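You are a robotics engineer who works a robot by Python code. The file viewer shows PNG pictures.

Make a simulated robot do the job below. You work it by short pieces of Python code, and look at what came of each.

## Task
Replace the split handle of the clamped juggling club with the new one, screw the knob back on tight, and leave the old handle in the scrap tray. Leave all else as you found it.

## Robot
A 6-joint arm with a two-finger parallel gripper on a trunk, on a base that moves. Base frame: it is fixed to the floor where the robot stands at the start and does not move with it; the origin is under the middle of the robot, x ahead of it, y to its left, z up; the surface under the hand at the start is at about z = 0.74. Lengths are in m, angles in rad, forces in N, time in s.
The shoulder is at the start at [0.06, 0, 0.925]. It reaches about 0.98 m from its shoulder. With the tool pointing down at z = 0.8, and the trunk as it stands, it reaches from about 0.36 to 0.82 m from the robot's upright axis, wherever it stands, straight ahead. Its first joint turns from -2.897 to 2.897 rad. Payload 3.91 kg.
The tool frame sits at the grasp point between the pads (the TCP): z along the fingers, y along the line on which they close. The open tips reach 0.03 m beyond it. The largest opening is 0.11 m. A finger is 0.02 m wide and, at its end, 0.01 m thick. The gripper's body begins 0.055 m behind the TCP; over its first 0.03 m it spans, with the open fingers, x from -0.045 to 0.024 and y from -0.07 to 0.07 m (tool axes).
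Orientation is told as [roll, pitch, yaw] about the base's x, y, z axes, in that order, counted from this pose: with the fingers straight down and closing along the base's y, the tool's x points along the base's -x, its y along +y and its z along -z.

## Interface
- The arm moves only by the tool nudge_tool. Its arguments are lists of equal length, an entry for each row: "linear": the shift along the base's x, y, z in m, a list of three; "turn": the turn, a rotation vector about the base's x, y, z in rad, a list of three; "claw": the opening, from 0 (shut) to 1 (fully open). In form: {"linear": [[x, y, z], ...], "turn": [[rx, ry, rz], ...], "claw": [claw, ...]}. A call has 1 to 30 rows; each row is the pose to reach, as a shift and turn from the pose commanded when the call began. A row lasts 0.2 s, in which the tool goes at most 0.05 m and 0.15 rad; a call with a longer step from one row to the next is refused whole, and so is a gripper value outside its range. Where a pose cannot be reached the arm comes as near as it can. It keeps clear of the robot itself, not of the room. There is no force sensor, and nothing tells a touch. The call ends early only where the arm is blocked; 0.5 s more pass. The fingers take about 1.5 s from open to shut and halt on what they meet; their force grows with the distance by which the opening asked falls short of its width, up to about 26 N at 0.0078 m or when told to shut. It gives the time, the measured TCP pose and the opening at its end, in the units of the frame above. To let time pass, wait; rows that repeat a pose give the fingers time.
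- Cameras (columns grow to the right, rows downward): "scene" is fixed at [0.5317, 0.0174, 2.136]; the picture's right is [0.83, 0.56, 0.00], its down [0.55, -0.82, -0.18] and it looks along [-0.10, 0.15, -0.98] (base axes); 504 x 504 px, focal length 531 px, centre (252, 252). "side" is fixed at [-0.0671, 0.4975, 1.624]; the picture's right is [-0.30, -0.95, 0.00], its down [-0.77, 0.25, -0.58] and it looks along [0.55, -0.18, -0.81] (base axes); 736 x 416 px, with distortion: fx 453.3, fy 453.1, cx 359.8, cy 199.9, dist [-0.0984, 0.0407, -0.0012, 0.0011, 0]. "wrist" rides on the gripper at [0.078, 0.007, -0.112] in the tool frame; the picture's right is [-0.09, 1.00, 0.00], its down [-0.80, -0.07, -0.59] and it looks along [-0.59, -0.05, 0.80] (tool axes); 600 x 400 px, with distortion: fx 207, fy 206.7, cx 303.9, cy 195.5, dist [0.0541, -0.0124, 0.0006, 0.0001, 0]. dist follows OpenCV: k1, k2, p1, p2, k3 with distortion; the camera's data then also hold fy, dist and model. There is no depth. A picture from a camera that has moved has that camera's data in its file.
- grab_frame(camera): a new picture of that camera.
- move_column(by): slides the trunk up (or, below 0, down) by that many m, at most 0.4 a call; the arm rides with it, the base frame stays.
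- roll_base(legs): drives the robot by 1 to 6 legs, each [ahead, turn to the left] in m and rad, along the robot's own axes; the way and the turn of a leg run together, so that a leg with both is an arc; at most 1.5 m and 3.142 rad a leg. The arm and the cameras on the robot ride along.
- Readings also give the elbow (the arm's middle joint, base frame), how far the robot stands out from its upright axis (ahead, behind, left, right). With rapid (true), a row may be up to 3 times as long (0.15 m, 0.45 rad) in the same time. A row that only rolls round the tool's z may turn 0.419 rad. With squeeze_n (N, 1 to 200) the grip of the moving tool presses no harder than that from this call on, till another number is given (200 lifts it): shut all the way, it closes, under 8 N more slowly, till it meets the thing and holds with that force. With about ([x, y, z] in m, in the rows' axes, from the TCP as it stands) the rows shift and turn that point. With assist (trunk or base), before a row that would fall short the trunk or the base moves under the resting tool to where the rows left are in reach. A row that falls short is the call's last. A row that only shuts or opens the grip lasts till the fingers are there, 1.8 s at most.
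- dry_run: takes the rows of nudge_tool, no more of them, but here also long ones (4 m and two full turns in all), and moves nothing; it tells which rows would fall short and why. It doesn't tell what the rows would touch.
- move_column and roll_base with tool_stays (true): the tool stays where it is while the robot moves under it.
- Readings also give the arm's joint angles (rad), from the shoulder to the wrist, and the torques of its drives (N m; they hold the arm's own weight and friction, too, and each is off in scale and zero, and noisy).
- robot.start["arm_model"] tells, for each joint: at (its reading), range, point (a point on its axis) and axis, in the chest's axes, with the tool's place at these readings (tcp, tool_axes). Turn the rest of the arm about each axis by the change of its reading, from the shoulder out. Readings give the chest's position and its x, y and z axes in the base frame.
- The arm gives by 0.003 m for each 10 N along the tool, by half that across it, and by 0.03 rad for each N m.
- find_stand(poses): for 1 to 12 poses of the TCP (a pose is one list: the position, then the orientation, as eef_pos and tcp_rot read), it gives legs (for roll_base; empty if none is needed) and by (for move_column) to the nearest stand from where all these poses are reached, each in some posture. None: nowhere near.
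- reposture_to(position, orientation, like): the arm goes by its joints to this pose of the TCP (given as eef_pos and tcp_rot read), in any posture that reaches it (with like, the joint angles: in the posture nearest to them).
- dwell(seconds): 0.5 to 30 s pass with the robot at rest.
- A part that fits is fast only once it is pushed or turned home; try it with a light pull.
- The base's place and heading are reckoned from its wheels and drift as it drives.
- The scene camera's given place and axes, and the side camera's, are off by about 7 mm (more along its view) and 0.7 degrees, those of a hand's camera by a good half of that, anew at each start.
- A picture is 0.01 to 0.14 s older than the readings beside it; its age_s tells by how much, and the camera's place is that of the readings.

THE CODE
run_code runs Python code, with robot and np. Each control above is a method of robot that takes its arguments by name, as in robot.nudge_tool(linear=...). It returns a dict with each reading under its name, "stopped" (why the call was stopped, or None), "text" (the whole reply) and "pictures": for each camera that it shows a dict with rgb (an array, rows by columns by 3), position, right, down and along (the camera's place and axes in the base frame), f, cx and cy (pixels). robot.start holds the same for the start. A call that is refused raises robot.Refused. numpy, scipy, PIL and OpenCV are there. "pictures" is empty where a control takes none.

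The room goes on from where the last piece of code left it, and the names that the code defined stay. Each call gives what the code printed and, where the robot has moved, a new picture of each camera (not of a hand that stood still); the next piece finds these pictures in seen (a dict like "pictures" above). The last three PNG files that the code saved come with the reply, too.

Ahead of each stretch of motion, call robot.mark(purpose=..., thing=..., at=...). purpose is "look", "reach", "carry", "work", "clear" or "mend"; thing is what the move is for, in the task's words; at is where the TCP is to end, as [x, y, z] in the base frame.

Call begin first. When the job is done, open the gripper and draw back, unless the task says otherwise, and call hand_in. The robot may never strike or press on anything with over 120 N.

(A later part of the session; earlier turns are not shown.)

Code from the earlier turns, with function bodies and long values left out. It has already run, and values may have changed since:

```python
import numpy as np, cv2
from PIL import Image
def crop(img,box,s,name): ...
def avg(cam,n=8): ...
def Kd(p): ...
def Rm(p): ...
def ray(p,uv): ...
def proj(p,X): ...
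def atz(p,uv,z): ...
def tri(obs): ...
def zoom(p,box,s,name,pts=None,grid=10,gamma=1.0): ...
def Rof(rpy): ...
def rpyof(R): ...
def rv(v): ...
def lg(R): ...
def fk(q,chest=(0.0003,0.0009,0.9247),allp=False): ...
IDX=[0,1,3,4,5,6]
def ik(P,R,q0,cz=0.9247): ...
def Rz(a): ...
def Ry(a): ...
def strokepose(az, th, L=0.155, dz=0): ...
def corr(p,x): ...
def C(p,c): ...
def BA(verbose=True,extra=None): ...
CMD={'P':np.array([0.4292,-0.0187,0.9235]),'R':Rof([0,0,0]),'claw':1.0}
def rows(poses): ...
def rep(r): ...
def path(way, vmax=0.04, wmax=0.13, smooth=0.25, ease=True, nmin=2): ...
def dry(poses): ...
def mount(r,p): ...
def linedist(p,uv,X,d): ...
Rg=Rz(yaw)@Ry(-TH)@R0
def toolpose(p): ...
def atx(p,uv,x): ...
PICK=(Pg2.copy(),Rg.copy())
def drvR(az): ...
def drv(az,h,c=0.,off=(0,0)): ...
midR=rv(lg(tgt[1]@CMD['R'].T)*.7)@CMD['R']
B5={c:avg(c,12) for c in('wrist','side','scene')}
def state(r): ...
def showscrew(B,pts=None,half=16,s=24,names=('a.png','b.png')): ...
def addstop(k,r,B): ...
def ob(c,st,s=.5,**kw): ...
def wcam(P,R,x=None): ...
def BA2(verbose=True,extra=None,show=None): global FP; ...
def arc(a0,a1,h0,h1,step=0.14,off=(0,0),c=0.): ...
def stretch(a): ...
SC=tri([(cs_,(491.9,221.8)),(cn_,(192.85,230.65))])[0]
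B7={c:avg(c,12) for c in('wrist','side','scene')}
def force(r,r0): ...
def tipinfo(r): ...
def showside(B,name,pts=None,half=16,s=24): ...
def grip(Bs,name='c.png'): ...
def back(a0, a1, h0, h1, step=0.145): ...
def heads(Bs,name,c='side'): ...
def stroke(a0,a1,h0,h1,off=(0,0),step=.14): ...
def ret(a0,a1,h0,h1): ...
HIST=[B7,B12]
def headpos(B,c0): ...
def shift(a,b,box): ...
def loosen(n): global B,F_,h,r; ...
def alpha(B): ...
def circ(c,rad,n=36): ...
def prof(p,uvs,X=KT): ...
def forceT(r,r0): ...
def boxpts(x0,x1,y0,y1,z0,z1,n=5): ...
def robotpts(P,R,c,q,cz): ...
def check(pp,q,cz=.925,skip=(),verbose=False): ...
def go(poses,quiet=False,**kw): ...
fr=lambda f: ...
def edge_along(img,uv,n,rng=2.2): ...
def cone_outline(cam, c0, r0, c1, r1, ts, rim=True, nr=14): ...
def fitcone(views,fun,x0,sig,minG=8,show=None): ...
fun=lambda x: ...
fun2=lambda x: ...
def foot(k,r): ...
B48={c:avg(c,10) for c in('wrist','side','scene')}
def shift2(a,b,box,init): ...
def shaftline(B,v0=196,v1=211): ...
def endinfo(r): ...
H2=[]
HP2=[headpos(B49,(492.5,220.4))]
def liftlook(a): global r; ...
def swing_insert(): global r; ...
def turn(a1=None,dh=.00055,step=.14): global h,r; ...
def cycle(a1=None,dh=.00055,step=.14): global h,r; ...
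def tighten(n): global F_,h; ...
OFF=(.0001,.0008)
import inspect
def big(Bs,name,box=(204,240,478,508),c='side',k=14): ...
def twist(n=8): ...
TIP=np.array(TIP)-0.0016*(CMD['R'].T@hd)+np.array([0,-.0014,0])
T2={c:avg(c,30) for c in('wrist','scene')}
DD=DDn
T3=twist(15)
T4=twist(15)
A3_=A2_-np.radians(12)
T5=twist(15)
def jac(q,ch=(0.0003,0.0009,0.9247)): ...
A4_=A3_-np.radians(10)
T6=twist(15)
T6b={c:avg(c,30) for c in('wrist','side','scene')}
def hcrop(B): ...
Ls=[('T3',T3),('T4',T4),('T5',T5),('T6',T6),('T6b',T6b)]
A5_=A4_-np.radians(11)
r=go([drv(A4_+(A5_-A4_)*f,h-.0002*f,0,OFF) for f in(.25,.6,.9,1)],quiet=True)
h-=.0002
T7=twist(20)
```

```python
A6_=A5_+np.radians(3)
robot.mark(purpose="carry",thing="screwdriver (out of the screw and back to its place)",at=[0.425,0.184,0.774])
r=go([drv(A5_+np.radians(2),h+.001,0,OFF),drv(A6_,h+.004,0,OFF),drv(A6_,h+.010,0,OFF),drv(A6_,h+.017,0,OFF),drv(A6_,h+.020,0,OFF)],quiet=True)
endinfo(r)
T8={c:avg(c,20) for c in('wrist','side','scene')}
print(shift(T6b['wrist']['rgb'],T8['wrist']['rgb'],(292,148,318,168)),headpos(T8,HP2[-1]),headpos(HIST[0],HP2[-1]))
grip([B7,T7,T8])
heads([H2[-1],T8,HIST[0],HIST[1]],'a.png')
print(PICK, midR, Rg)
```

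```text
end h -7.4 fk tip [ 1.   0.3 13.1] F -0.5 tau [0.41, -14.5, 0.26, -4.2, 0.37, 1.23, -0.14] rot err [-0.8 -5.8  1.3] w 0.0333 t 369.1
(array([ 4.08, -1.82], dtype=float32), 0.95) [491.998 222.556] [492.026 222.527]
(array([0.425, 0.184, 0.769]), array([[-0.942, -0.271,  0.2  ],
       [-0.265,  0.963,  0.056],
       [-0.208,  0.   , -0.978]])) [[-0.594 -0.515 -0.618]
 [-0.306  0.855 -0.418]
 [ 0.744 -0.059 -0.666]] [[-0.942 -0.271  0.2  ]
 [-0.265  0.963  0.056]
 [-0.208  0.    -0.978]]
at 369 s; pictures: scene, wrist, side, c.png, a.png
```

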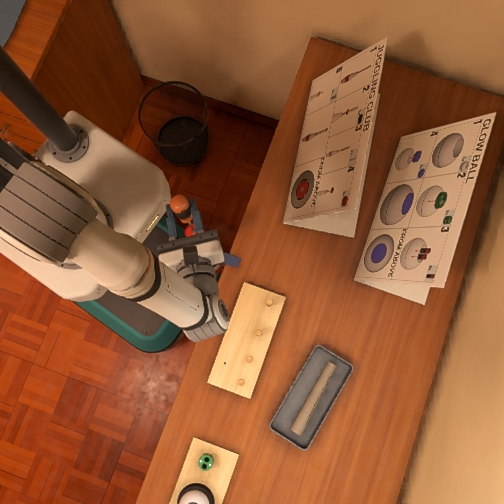

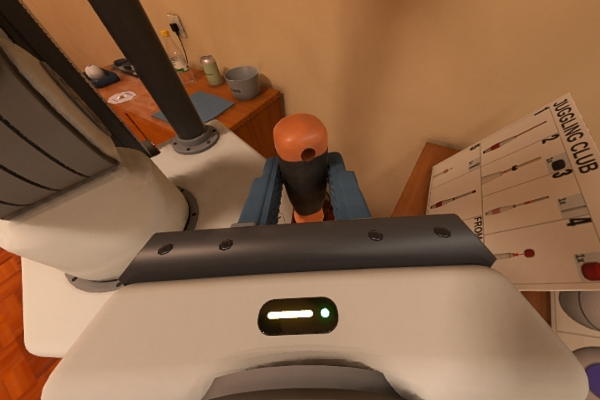

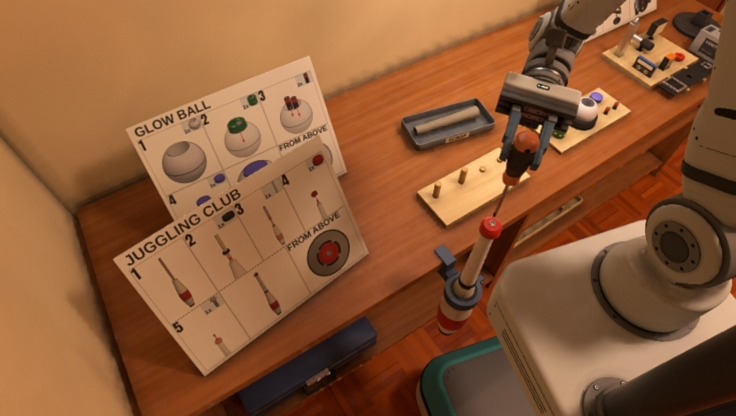

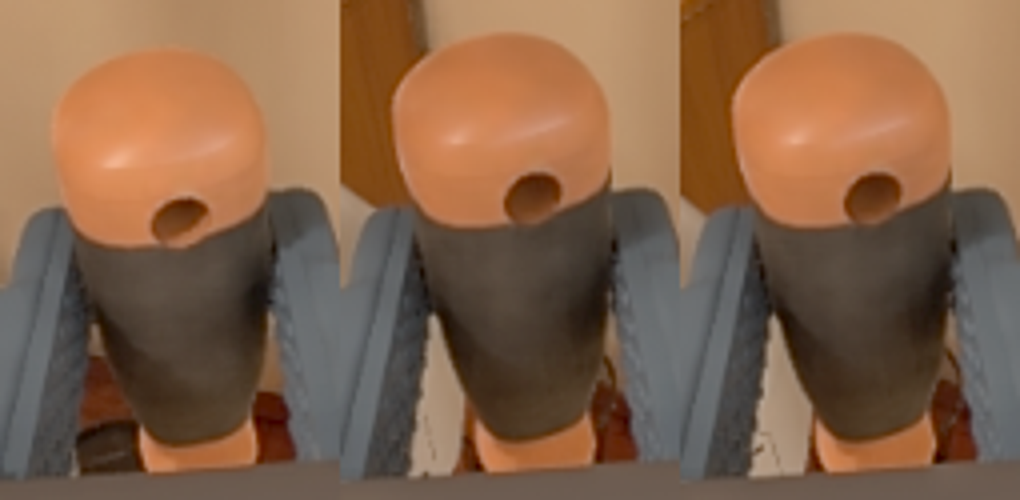

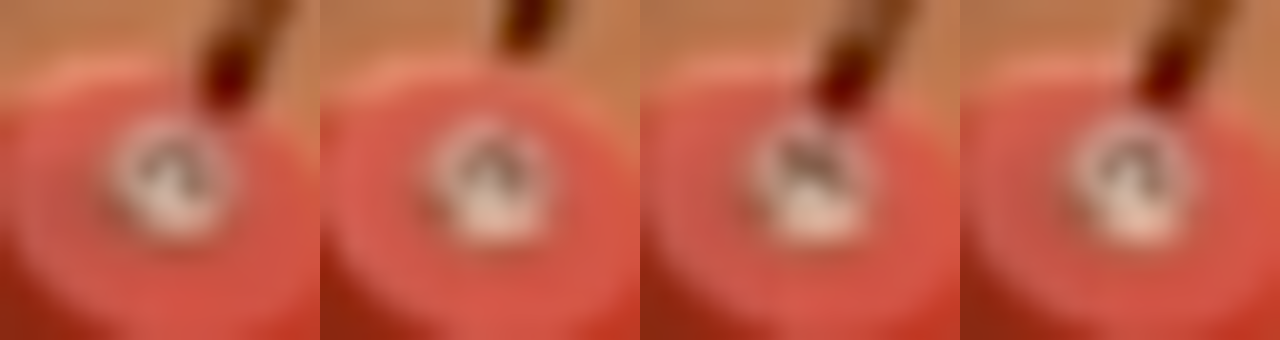

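```python
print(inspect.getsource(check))
Pd=PICK[0]+np.array([-0.0003,0,0.0048]);Rd=PICK[1]
up=Pd+np.array([0.02,0.004,.346])
pp=path([drv(A6_+np.radians(25),.04,0,OFF),(np.array([0.35,0.17,1.18]),midR,0),(up,Rd,0)])
print(len(pp))
q=np.array(r['joint angles'])
for P,R,c in pp:
    q,e,m=ik(P,R,q,1.1753)
    tip=P+R@TIP
    dmin=min(np.linalg.norm((P+R@(TIP-s*DD/np.linalg.norm(DD)))-SC) for s in np.linspace(0,.2,21))
    print(P.round(3),tip.round(3),'d %.3f'%dmin,q.round(2),'%.4f %.2f'%(e,m))
print(dry(pp))
```

```text
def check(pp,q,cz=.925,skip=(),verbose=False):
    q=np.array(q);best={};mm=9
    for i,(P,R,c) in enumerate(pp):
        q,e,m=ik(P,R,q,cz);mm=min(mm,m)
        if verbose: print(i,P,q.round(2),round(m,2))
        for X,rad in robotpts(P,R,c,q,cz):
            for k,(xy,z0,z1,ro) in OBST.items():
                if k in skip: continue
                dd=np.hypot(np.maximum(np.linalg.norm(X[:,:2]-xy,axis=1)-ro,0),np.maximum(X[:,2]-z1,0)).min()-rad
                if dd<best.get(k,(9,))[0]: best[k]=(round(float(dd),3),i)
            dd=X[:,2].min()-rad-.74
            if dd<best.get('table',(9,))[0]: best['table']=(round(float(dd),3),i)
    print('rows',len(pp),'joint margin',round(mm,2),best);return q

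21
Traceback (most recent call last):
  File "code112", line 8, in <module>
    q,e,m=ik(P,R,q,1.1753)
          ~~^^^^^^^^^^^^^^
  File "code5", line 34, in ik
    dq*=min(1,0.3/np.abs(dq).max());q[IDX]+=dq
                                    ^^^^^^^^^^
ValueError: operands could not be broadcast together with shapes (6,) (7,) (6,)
at 369 s; pictures: none, as the robot has not moved
```

```python
def jac(q,ch=(0.0003,0.0009,0.9247)):
    P,R,pts,axs=fk(q,ch,True)
    return np.array([np.r_[np.cross(a,P-p),a] for p,a in zip(pts,axs)]).T[:,IDX]
q=np.array(r['joint angles'])
for P,R,c in pp:
    q,e,m=ik(P,R,q,1.1753)
    tip=P+R@TIP
    dmin=min(np.linalg.norm((P+R@(TIP-s*DD/np.linalg.norm(DD)))-SC) for s in np.linspace(0,.2,21))
    print(P.round(3),tip.round(3),'d %.3f'%dmin,q.round(2),'%.4f %.2f'%(e,m))
check(pp,r['joint angles'],1.1753)
print(dry(pp))
```

```text
[0.272 0.143 1.161] [0.261 0.152 0.992] d 0.015 [-0.05  0.37  0.    2.34  0.7   1.64  0.27] 0.0000 0.22
[0.273 0.144 1.167] [0.26  0.152 0.999] d 0.022 [-0.09  0.38  0.    2.3   0.65  1.68  0.27] 0.0000 0.26
[0.273 0.146 1.175] [0.26  0.152 1.007] d 0.030 [-0.15  0.38  0.    2.25  0.58  1.74  0.27] 0.0000 0.27
[0.276 0.148 1.182] [0.264 0.152 1.013] d 0.036 [-0.21  0.39  0.    2.2   0.52  1.78  0.26] 0.0000 0.23
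[0.282 0.15  1.184] [0.277 0.153 1.015] d 0.042 [-0.26  0.39  0.    2.15  0.46  1.8   0.24] 0.0000 0.20
[0.292 0.153 1.184] [0.296 0.156 1.015] d 0.053 [-0.31  0.4   0.    2.1   0.39  1.8   0.22] 0.0000 0.20
[0.302 0.156 1.184] [0.317 0.16  1.015] d 0.069 [-0.35  0.4   0.    2.05  0.32  1.8   0.19] 0.0000 0.21
[0.312 0.159 1.183] [0.338 0.165 1.016] d 0.088 [-0.4   0.4   0.    2.01  0.25  1.79  0.16] 0.0000 0.22
[0.322 0.162 1.182] [0.358 0.171 1.017] d 0.108 [-0.44  0.4   0.    1.97  0.17  1.77  0.13] 0.0000 0.24
[0.332 0.165 1.181] [0.378 0.179 1.019] d 0.128 [-0.48  0.39  0.    1.94  0.1   1.75  0.1 ] 0.0000 0.26
[0.343 0.168 1.18 ] [0.398 0.187 1.021] d 0.147 [-0.52  0.39  0.    1.92  0.03  1.71  0.07] 0.0000 0.29
[0.353 0.17  1.177] [0.421 0.196 1.024] d 0.168 [-0.54  0.37  0.    1.91 -0.02  1.65  0.06] 0.0000 0.36
[0.364 0.173 1.171] [0.447 0.205 1.027] d 0.186 [-0.53  0.35  0.    1.92 -0.03  1.55  0.07] 0.0000 0.45
[0.376 0.175 1.164] [0.475 0.212 1.032] d 0.200 [-0.52  0.31  0.    1.95 -0.03  1.44  0.09] 0.0000 0.57
[0.387 0.177 1.156] [0.501 0.219 1.039] d 0.207 [-0.51  0.28  0.    1.98 -0.03  1.31  0.11] 0.0000 0.59
[0.398 0.179 1.149] [0.526 0.224 1.048] d 0.207 [-0.5   0.25  0.    2.02 -0.03  1.18  0.13] 0.0000 0.55
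[0.41  0.181 1.142] [0.549 0.228 1.058] d 0.203 [-0.49  0.22  0.    2.06 -0.04  1.04  0.15] 0.0000 0.51
[0.421 0.183 1.135] [0.57 0.23 1.07] d 0.201 [-0.48  0.2   0.    2.11 -0.04  0.89  0.18] 0.0000 0.46
[0.432 0.185 1.128] [0.589 0.232 1.083] d 0.201 [-0.48  0.18  0.    2.16 -0.05  0.73  0.21] 0.0000 0.41
[0.441 0.187 1.122] [0.601 0.232 1.092] d 0.202 [-0.47  0.17  0.    2.2  -0.07  0.61  0.24] 0.0000 0.37
[0.445 0.188 1.12 ] [0.607 0.232 1.097] d 0.203 [-0.47  0.17  0.    2.22 -0.08  0.55  0.26] 0.0000 0.35
rows 21 joint margin 0.2 {'new': (0.309, 20), 'club': (0.159, 0), 'peg1': (0.287, 20), 'knob': (0.381, 20), 'table': (0.348, 20)}
every row is in reach
{'stopped': None, 'text': 'every row is in reach', 'every row is in reach': '', 'pictures': {}}
at 369 s; pictures: scene, wrist, side
```

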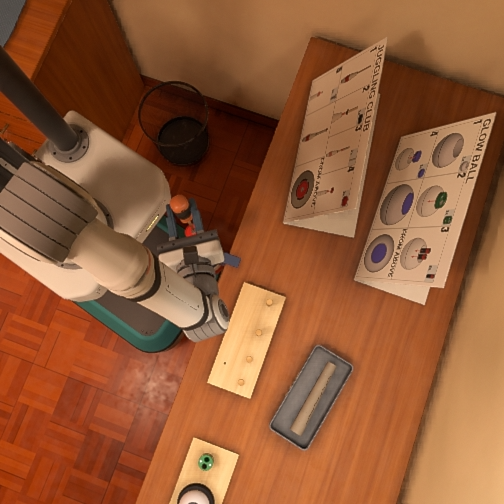

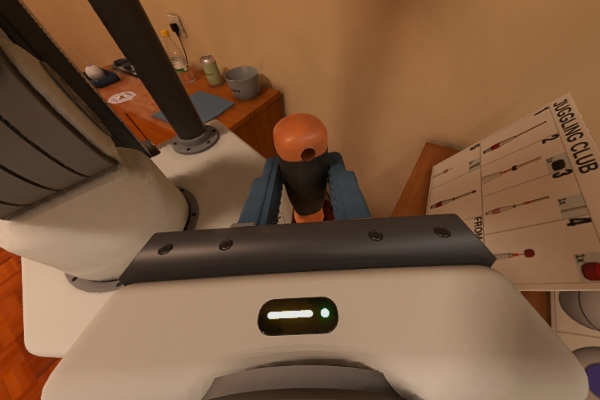

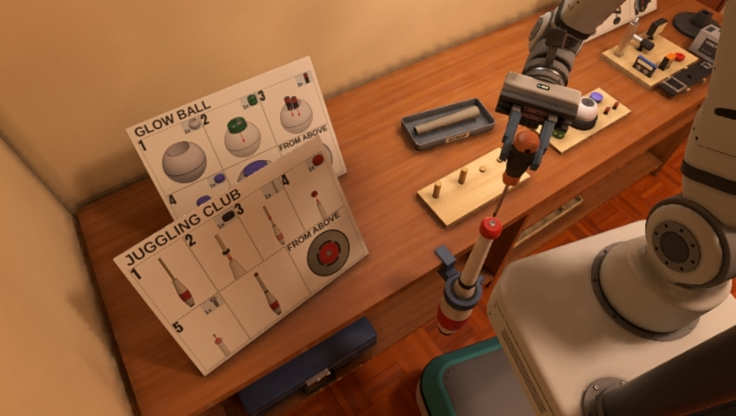

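```python
robot.mark(purpose="carry",thing="screwdriver (back to its place)",at=[float(x) for x in Pd])
r=go(pp,quiet=True);print(r['stopped'],r['eef_pos'],r['gripper_width'])
assert r['stopped'] is None and r['gripper_width']>.028
r=robot.move_column(by=-0.25);CMD['P']=CMD['P']-np.array([0,0,.25])
print(r['stopped'],r['eef_pos'],CMD['P'],r['chest position'])
assert r['stopped'] is None and np.linalg.norm(np.array(r['eef_pos'])-CMD['P'])<.006
p2=path([(Pd+[0,0,.03],Rd,0),(Pd+[0,0,.012],Rd,0)],vmax=.03)
check(p2,r['joint angles'],r['chest position'][2],skip=('new','knob'))
r=go(p2,quiet=True);print(r['text'])
U1={c:avg(c,10) for c in('wrist','side','scene')}
zoom(U1['wrist']['rgb'],(220,40,390,230),5,'a.png',gamma=.7,grid=0)
zoom(U1['side']['rgb'],(380,130,520,250),7,'b.png',gamma=.7,grid=0)
```

```text
None [0.4449, 0.1867, 1.1209] 0.0333
None [0.4449, 0.186, 0.8711] [0.445 0.188 0.87 ] [-0.0011, -0.0004, 0.9253]
rows 5 joint margin 0.23 {'club': (0.011, 4), 'peg1': (0.043, 4), 'table': (0.014, 4)}
time: 378.7
eef_pos: [0.4218, 0.183, 0.7861]
tcp_rot: [0.002, -0.209, 0.278]
gripper_width: 0.0333
joint angles: [-0.487, 0.305, 0.0, 2.346, -0.143, 0.291, 0.342]
joint torques: [0.61, -16.24, 0.2, -6.07, -0.01, -0.23, -0.16]
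elbow: [0.1987, 0.0711, 1.2942]
joints allow a turn about the tool's z of: [2.618, -3.316]
trunk travel left (down, up): [-0.35, 0.26]
robot x, y, heading: [0.0013, 0.0003, 0.002]
stands out: [0.457, 0.26, 0.263, 0.263]
chest position: [-0.0011, -0.0004, 0.9253]
chest axes: [[1.0, 0.0, -0.0002], [0.0, 1.0, -0.0001], [0.0002, 0.0001, 1.0]]
at 379 s; pictures: scene, wrist, side, a.png, b.png
```

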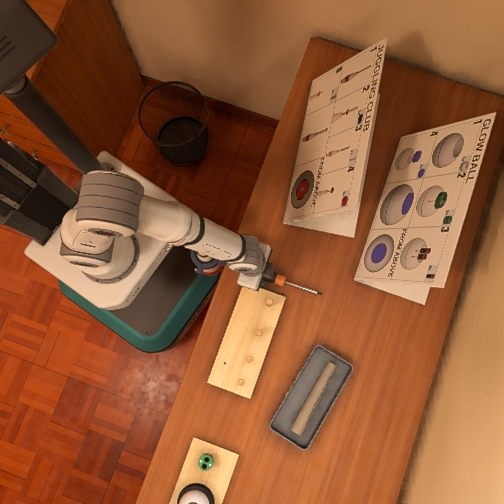

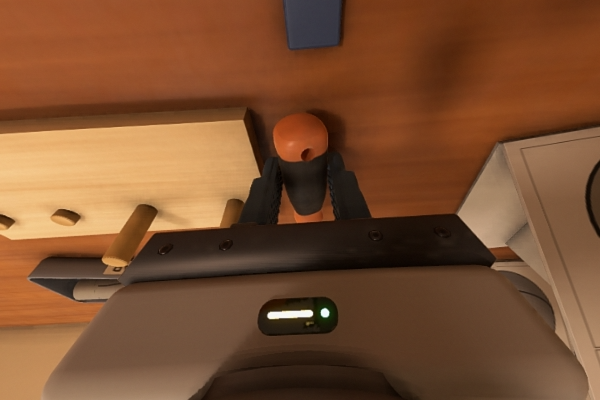

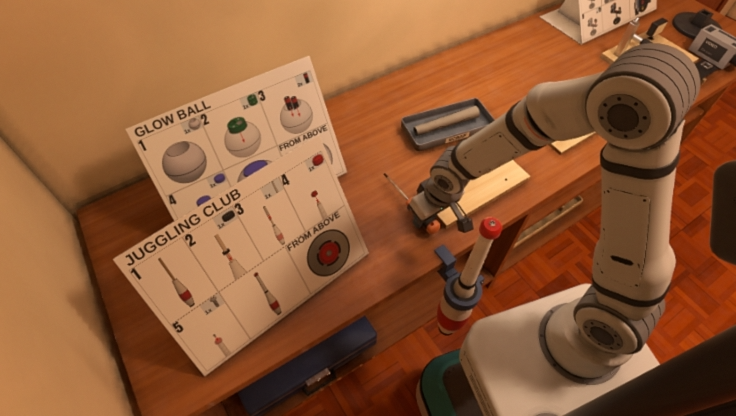

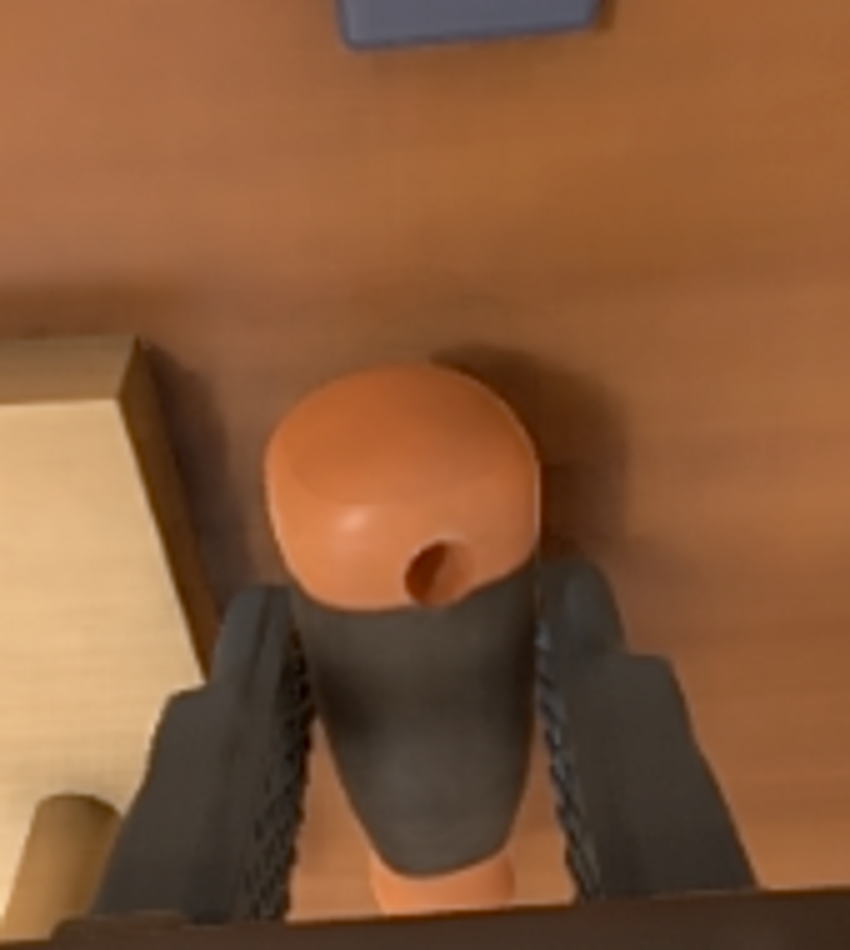

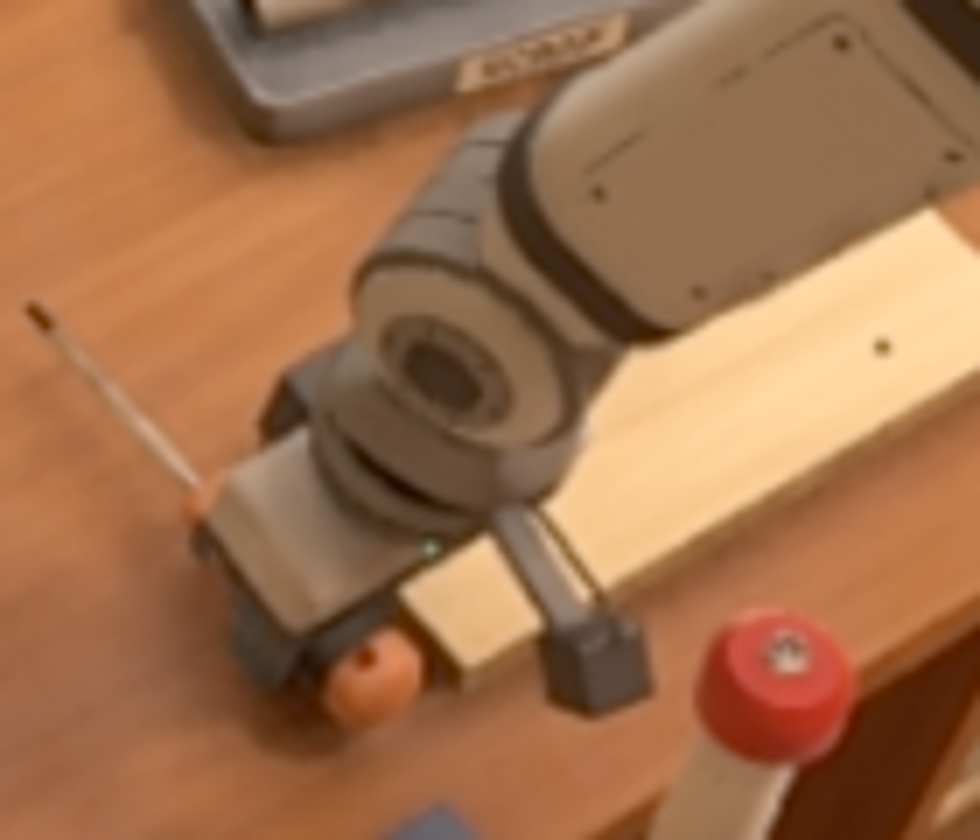

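```python
Pd=Pd+np.array([.001,.0008,0])
r=go([(Pd+[0,0,z],Rd,0) for z in(.006,.002,0)],quiet=True);print(r['eef_pos'],r['joint torques'],r['gripper_width'],Pd)
U2={c:avg(c,10) for c in('wrist','side')}
print(shift(U1['wrist']['rgb'],U2['wrist']['rgb'],(292,145,320,168)))
zoom(U2['wrist']['rgb'],(220,40,390,230),5,'a.png',gamma=.7,grid=0)
zoom(U2['side']['rgb'],(380,130,520,250),7,'b.png',gamma=.7,grid=0)
```

```text
[0.4244, 0.1822, 0.7738] [0.27, -16.43, 0.29, -5.56, -0.16, -0.34, -0.09] 0.0333 [0.426 0.185 0.774]
(array([0.01, 0.03], dtype=float32), 1.0)
at 380 s; pictures: scene, wrist, side, a.png, b.png
```

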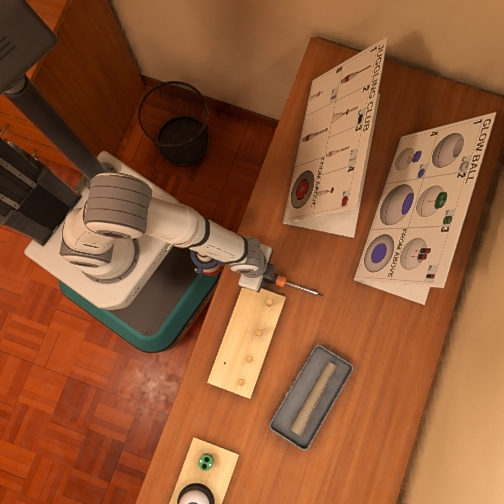

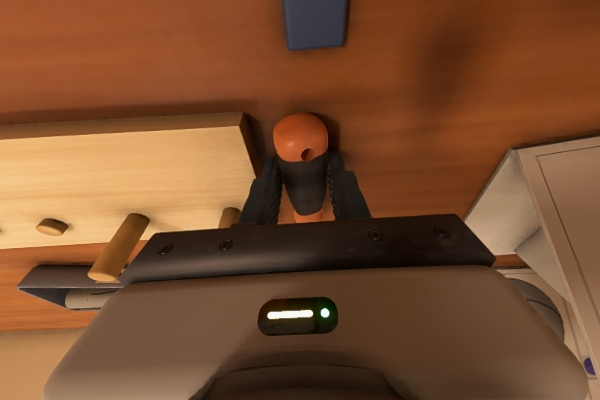

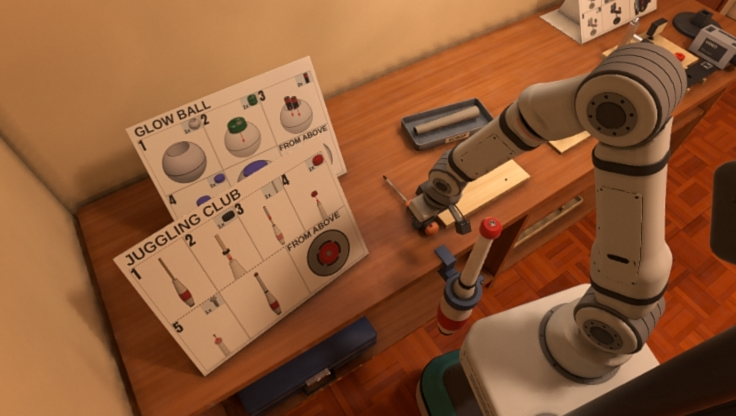

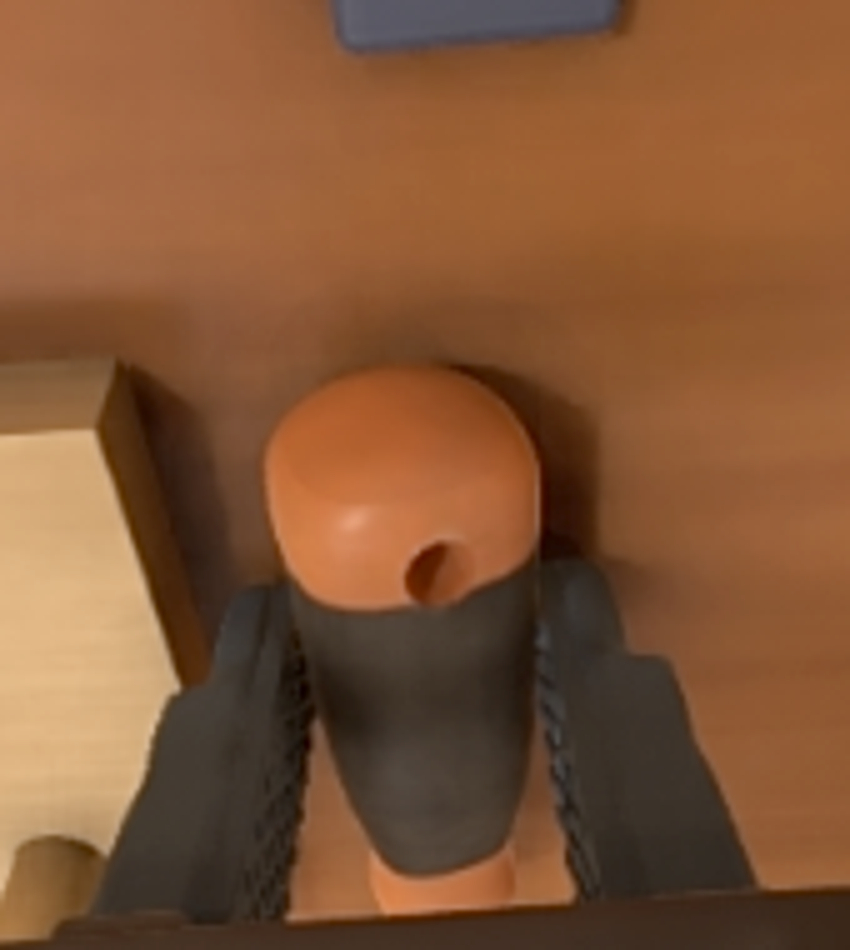

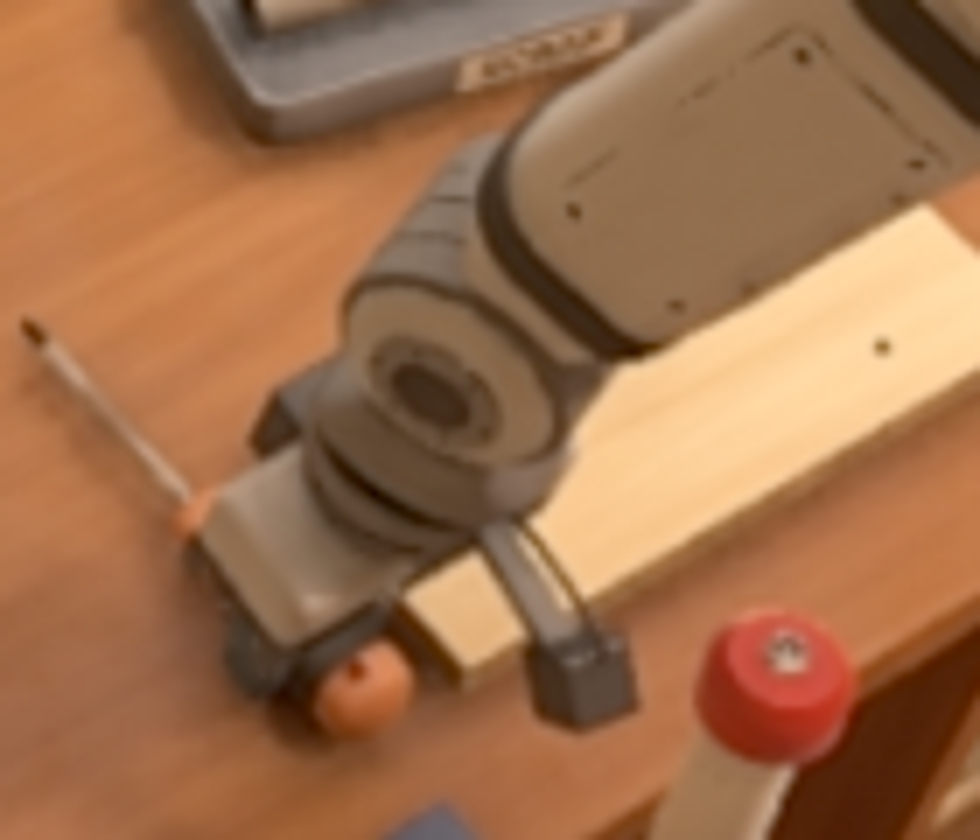

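```python
Pe=Pd-np.array([0,0,.0022])
r=go([(Pe,Rd,0)],quiet=True)
Pend=np.array([0.50,0.17,1.02])
robot.mark(purpose="clear",thing="screwdriver",at=[float(x) for x in Pend])
r=go([(Pe,Rd,.39)],quiet=True);print(r['eef_pos'],r['gripper_width'],r['joint torques'])
assert r['gripper_width']>.039
p3=path([(Pe+[0.001,0,.04],Rd,.39),(Pe+[.025,0,.13],Rd,.7),(Pend,Rd,1.)],vmax=.035,smooth=.15)
check(p3,r['joint angles'],r['chest position'][2],skip=('new','knob'))
for P,R,c in p3: print(P.round(3),round(c,2))
d=dry(p3)
r=go(p3,quiet=True);print(r['text'])
```

```text
[0.4256, 0.1841, 0.7732] 0.0431 [0.13, -15.82, 0.25, -5.45, -0.13, -0.17, -0.09]
rows 10 joint margin 0.23 {'club': (0.012, 0), 'peg1': (0.023, 2), 'table': (0.011, 0)}
[0.426 0.185 0.783] 0.39
[0.428 0.185 0.806] 0.39
[0.434 0.185 0.838] 0.48
[0.442 0.185 0.869] 0.59
[0.451 0.184 0.899] 0.69
[0.462 0.181 0.929] 0.77
[0.474 0.178 0.958] 0.84
[0.487 0.174 0.988] 0.92
[0.496 0.171 1.01 ] 0.97
[0.5  0.17 1.02] 1.0
every row is in reach
time: 383.2
eef_pos: [0.4984, 0.1689, 1.0215]
tcp_rot: [0.0, -0.206, 0.279]
gripper_width: 0.1101
joint angles: [-0.379, 0.082, 0.0, 1.857, -0.024, 0.997, 0.112]
joint torques: [-0.11, -13.62, 0.35, -8.84, -0.16, -0.29, -0.07]
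elbow: [0.1266, 0.0261, 1.322]
joints allow a turn about the tool's z of: [2.793, -3.142]
trunk travel left (down, up): [-0.35, 0.26]
robot x, y, heading: [0.0013, 0.0003, 0.002]
stands out: [0.535, 0.26, 0.263, 0.263]
chest position: [-0.0011, -0.0003, 0.9253]
chest axes: [[1.0, 0.0, -0.0002], [0.0, 1.0, -0.0002], [0.0002, 0.0002, 1.0]]
at 383 s; pictures: scene, wrist, side
```

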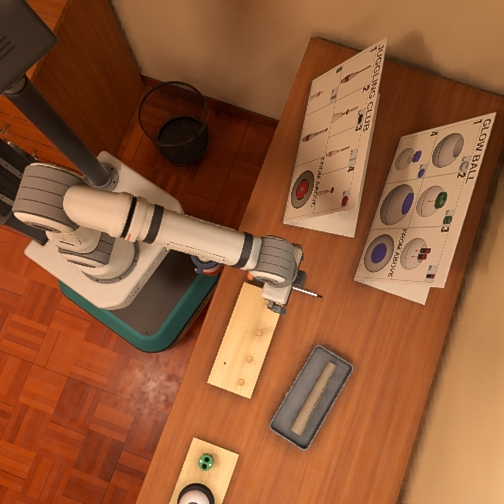

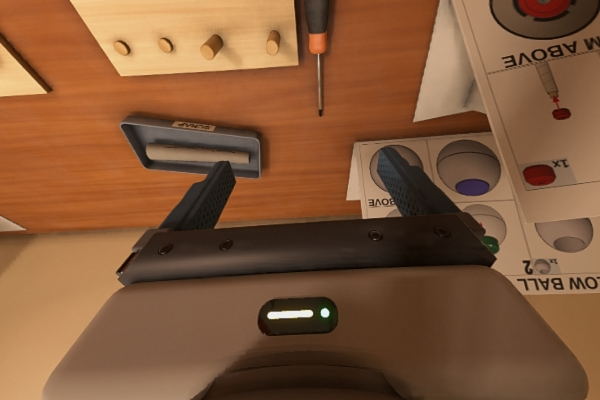

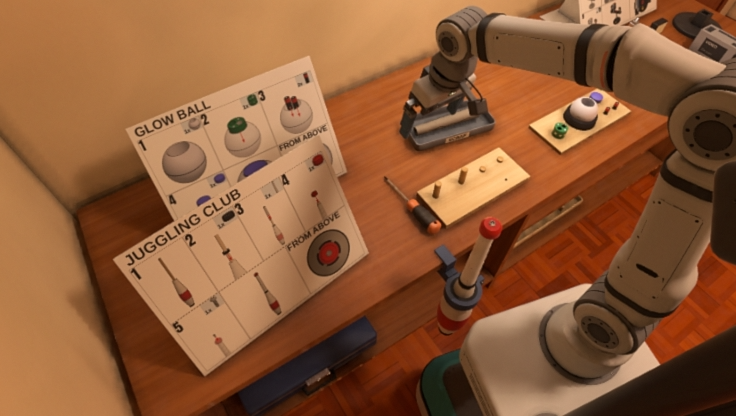

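```python
E={c:avg(c,15) for c in('side','scene')}
S=robot.start['pictures']
Image.fromarray(np.vstack([S['side']['rgb'],E['side']['rgb']])).resize((1104,1248),Image.BICUBIC).save('a.png')
Image.fromarray(np.hstack([S['scene']['rgb'],E['scene']['rgb']])).resize((1512,756),Image.BICUBIC).save('b.png')
big([S,E],'c.png',box=(140,345,370,540),k=4)
```

```text
at 383 s; pictures: a.png, b.png, c.png
```

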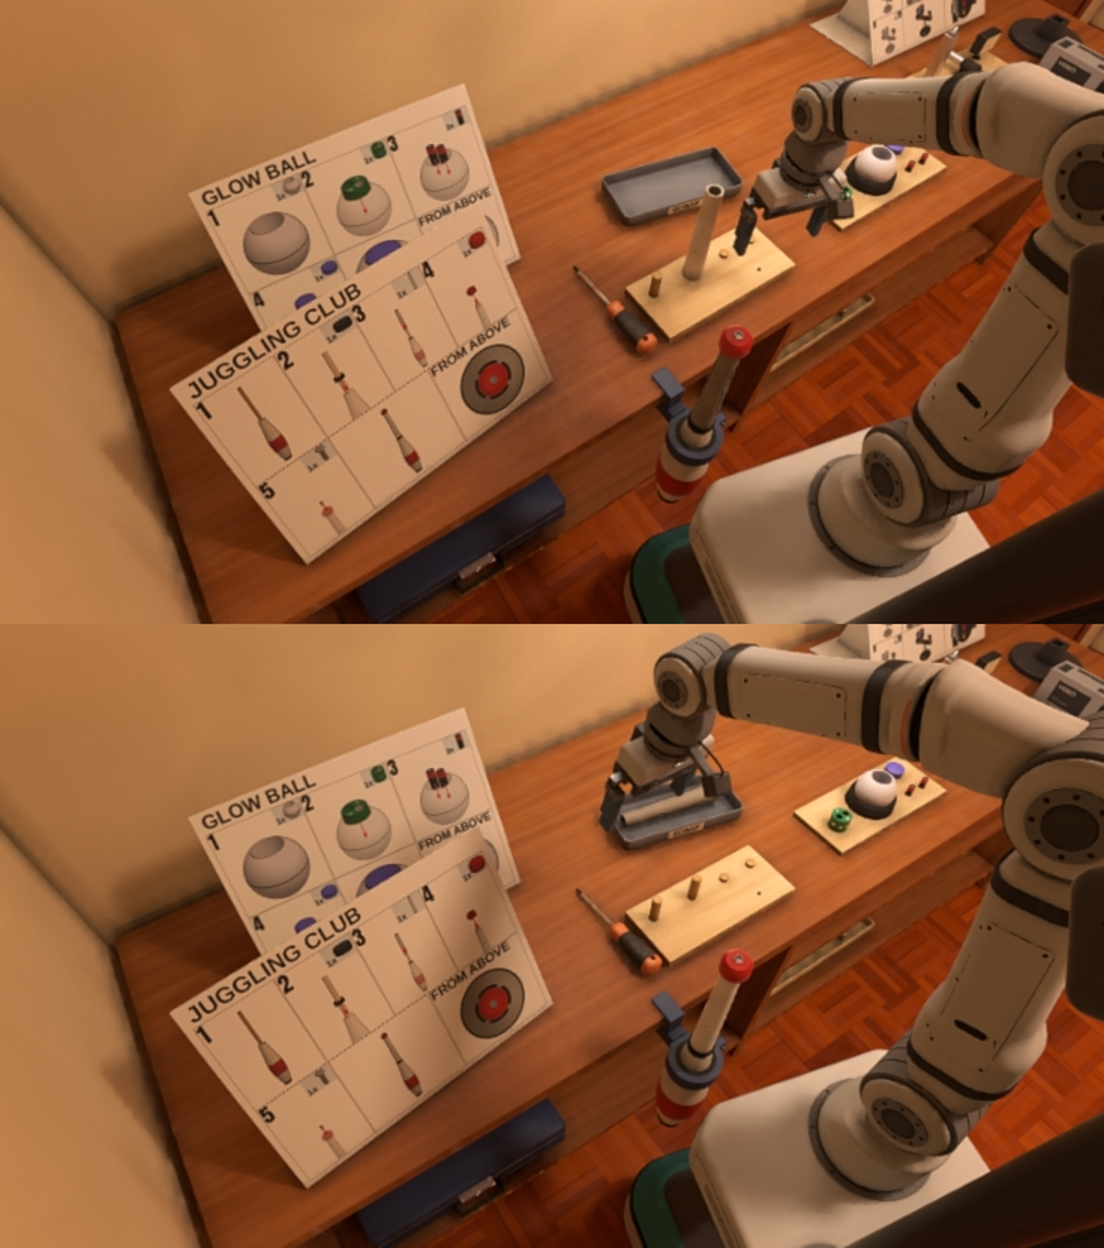

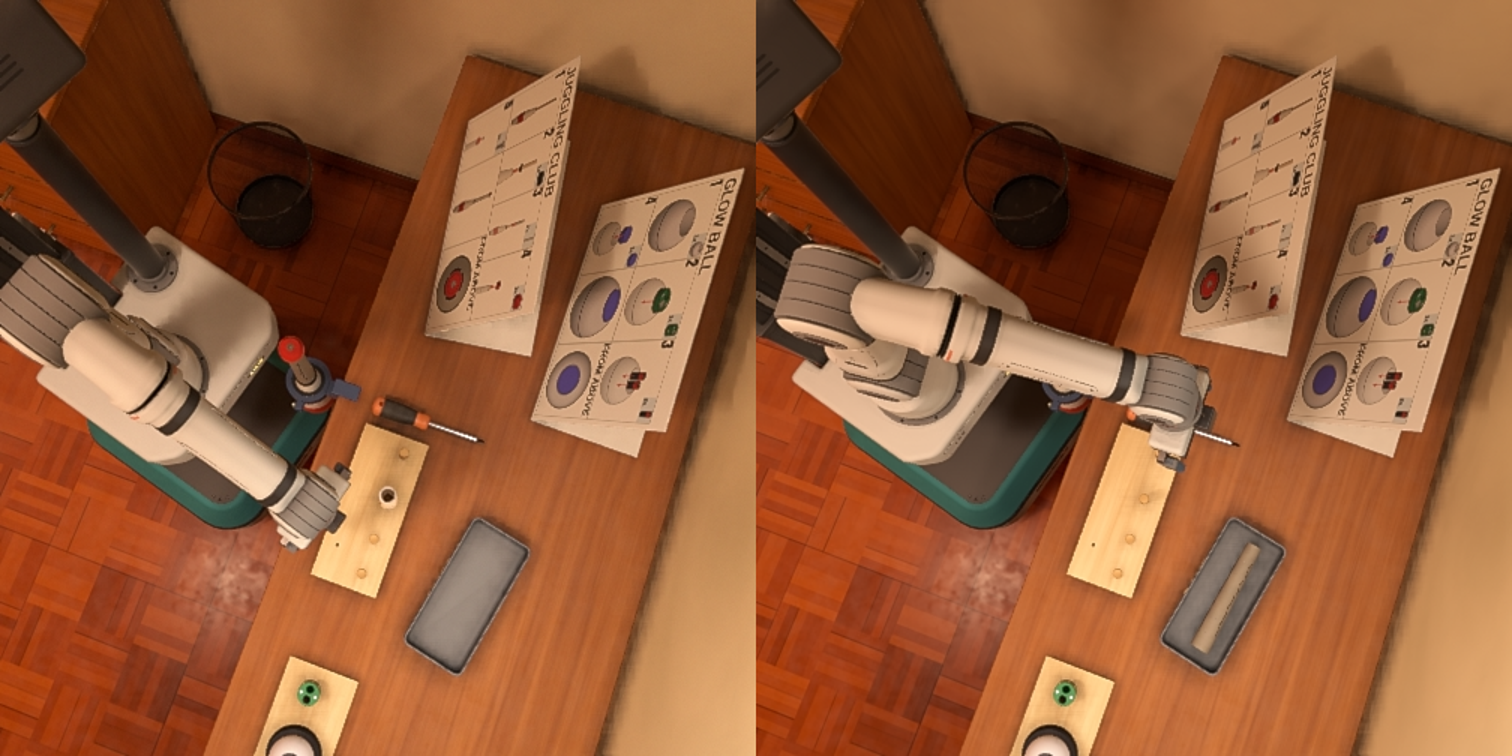

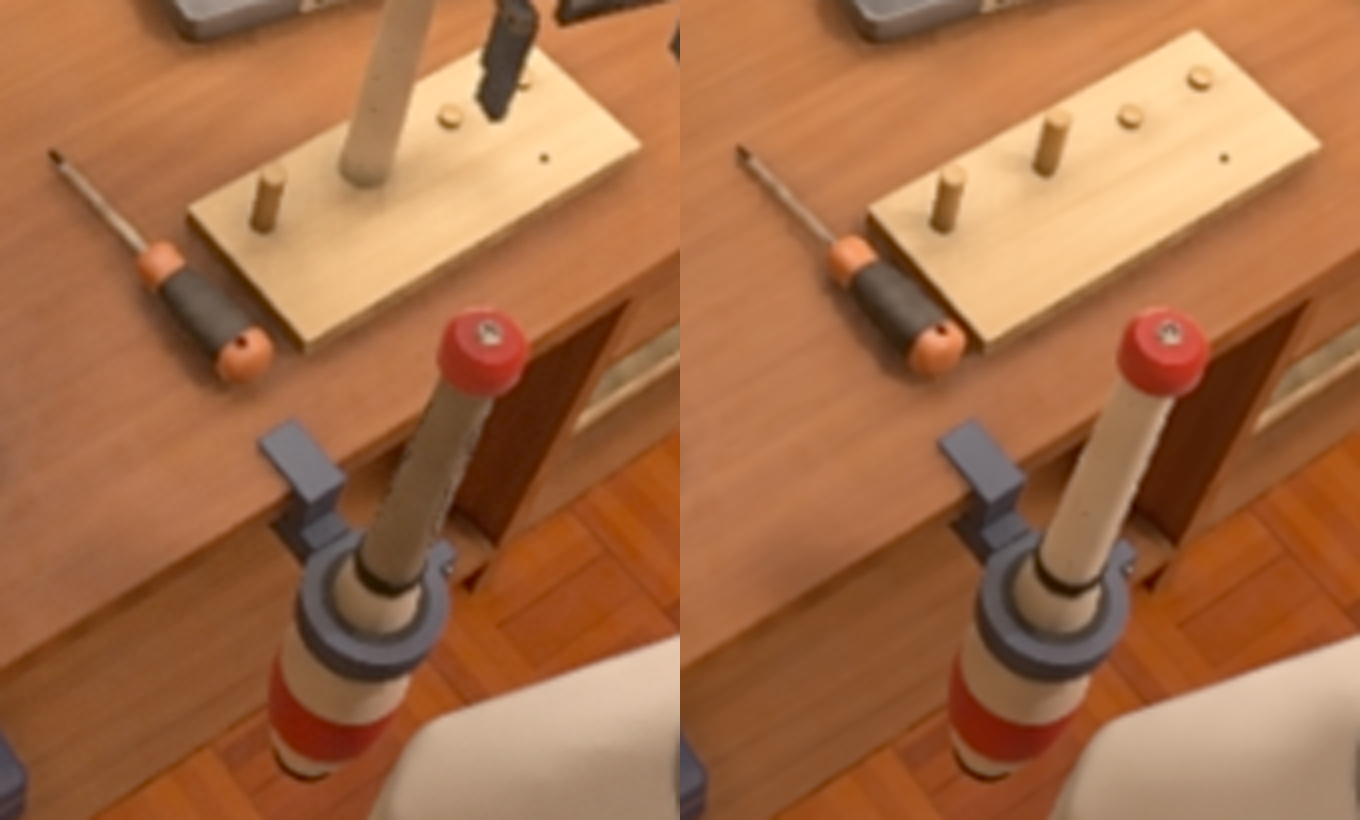

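Request:
hand_in()

```text
Handed in.
```

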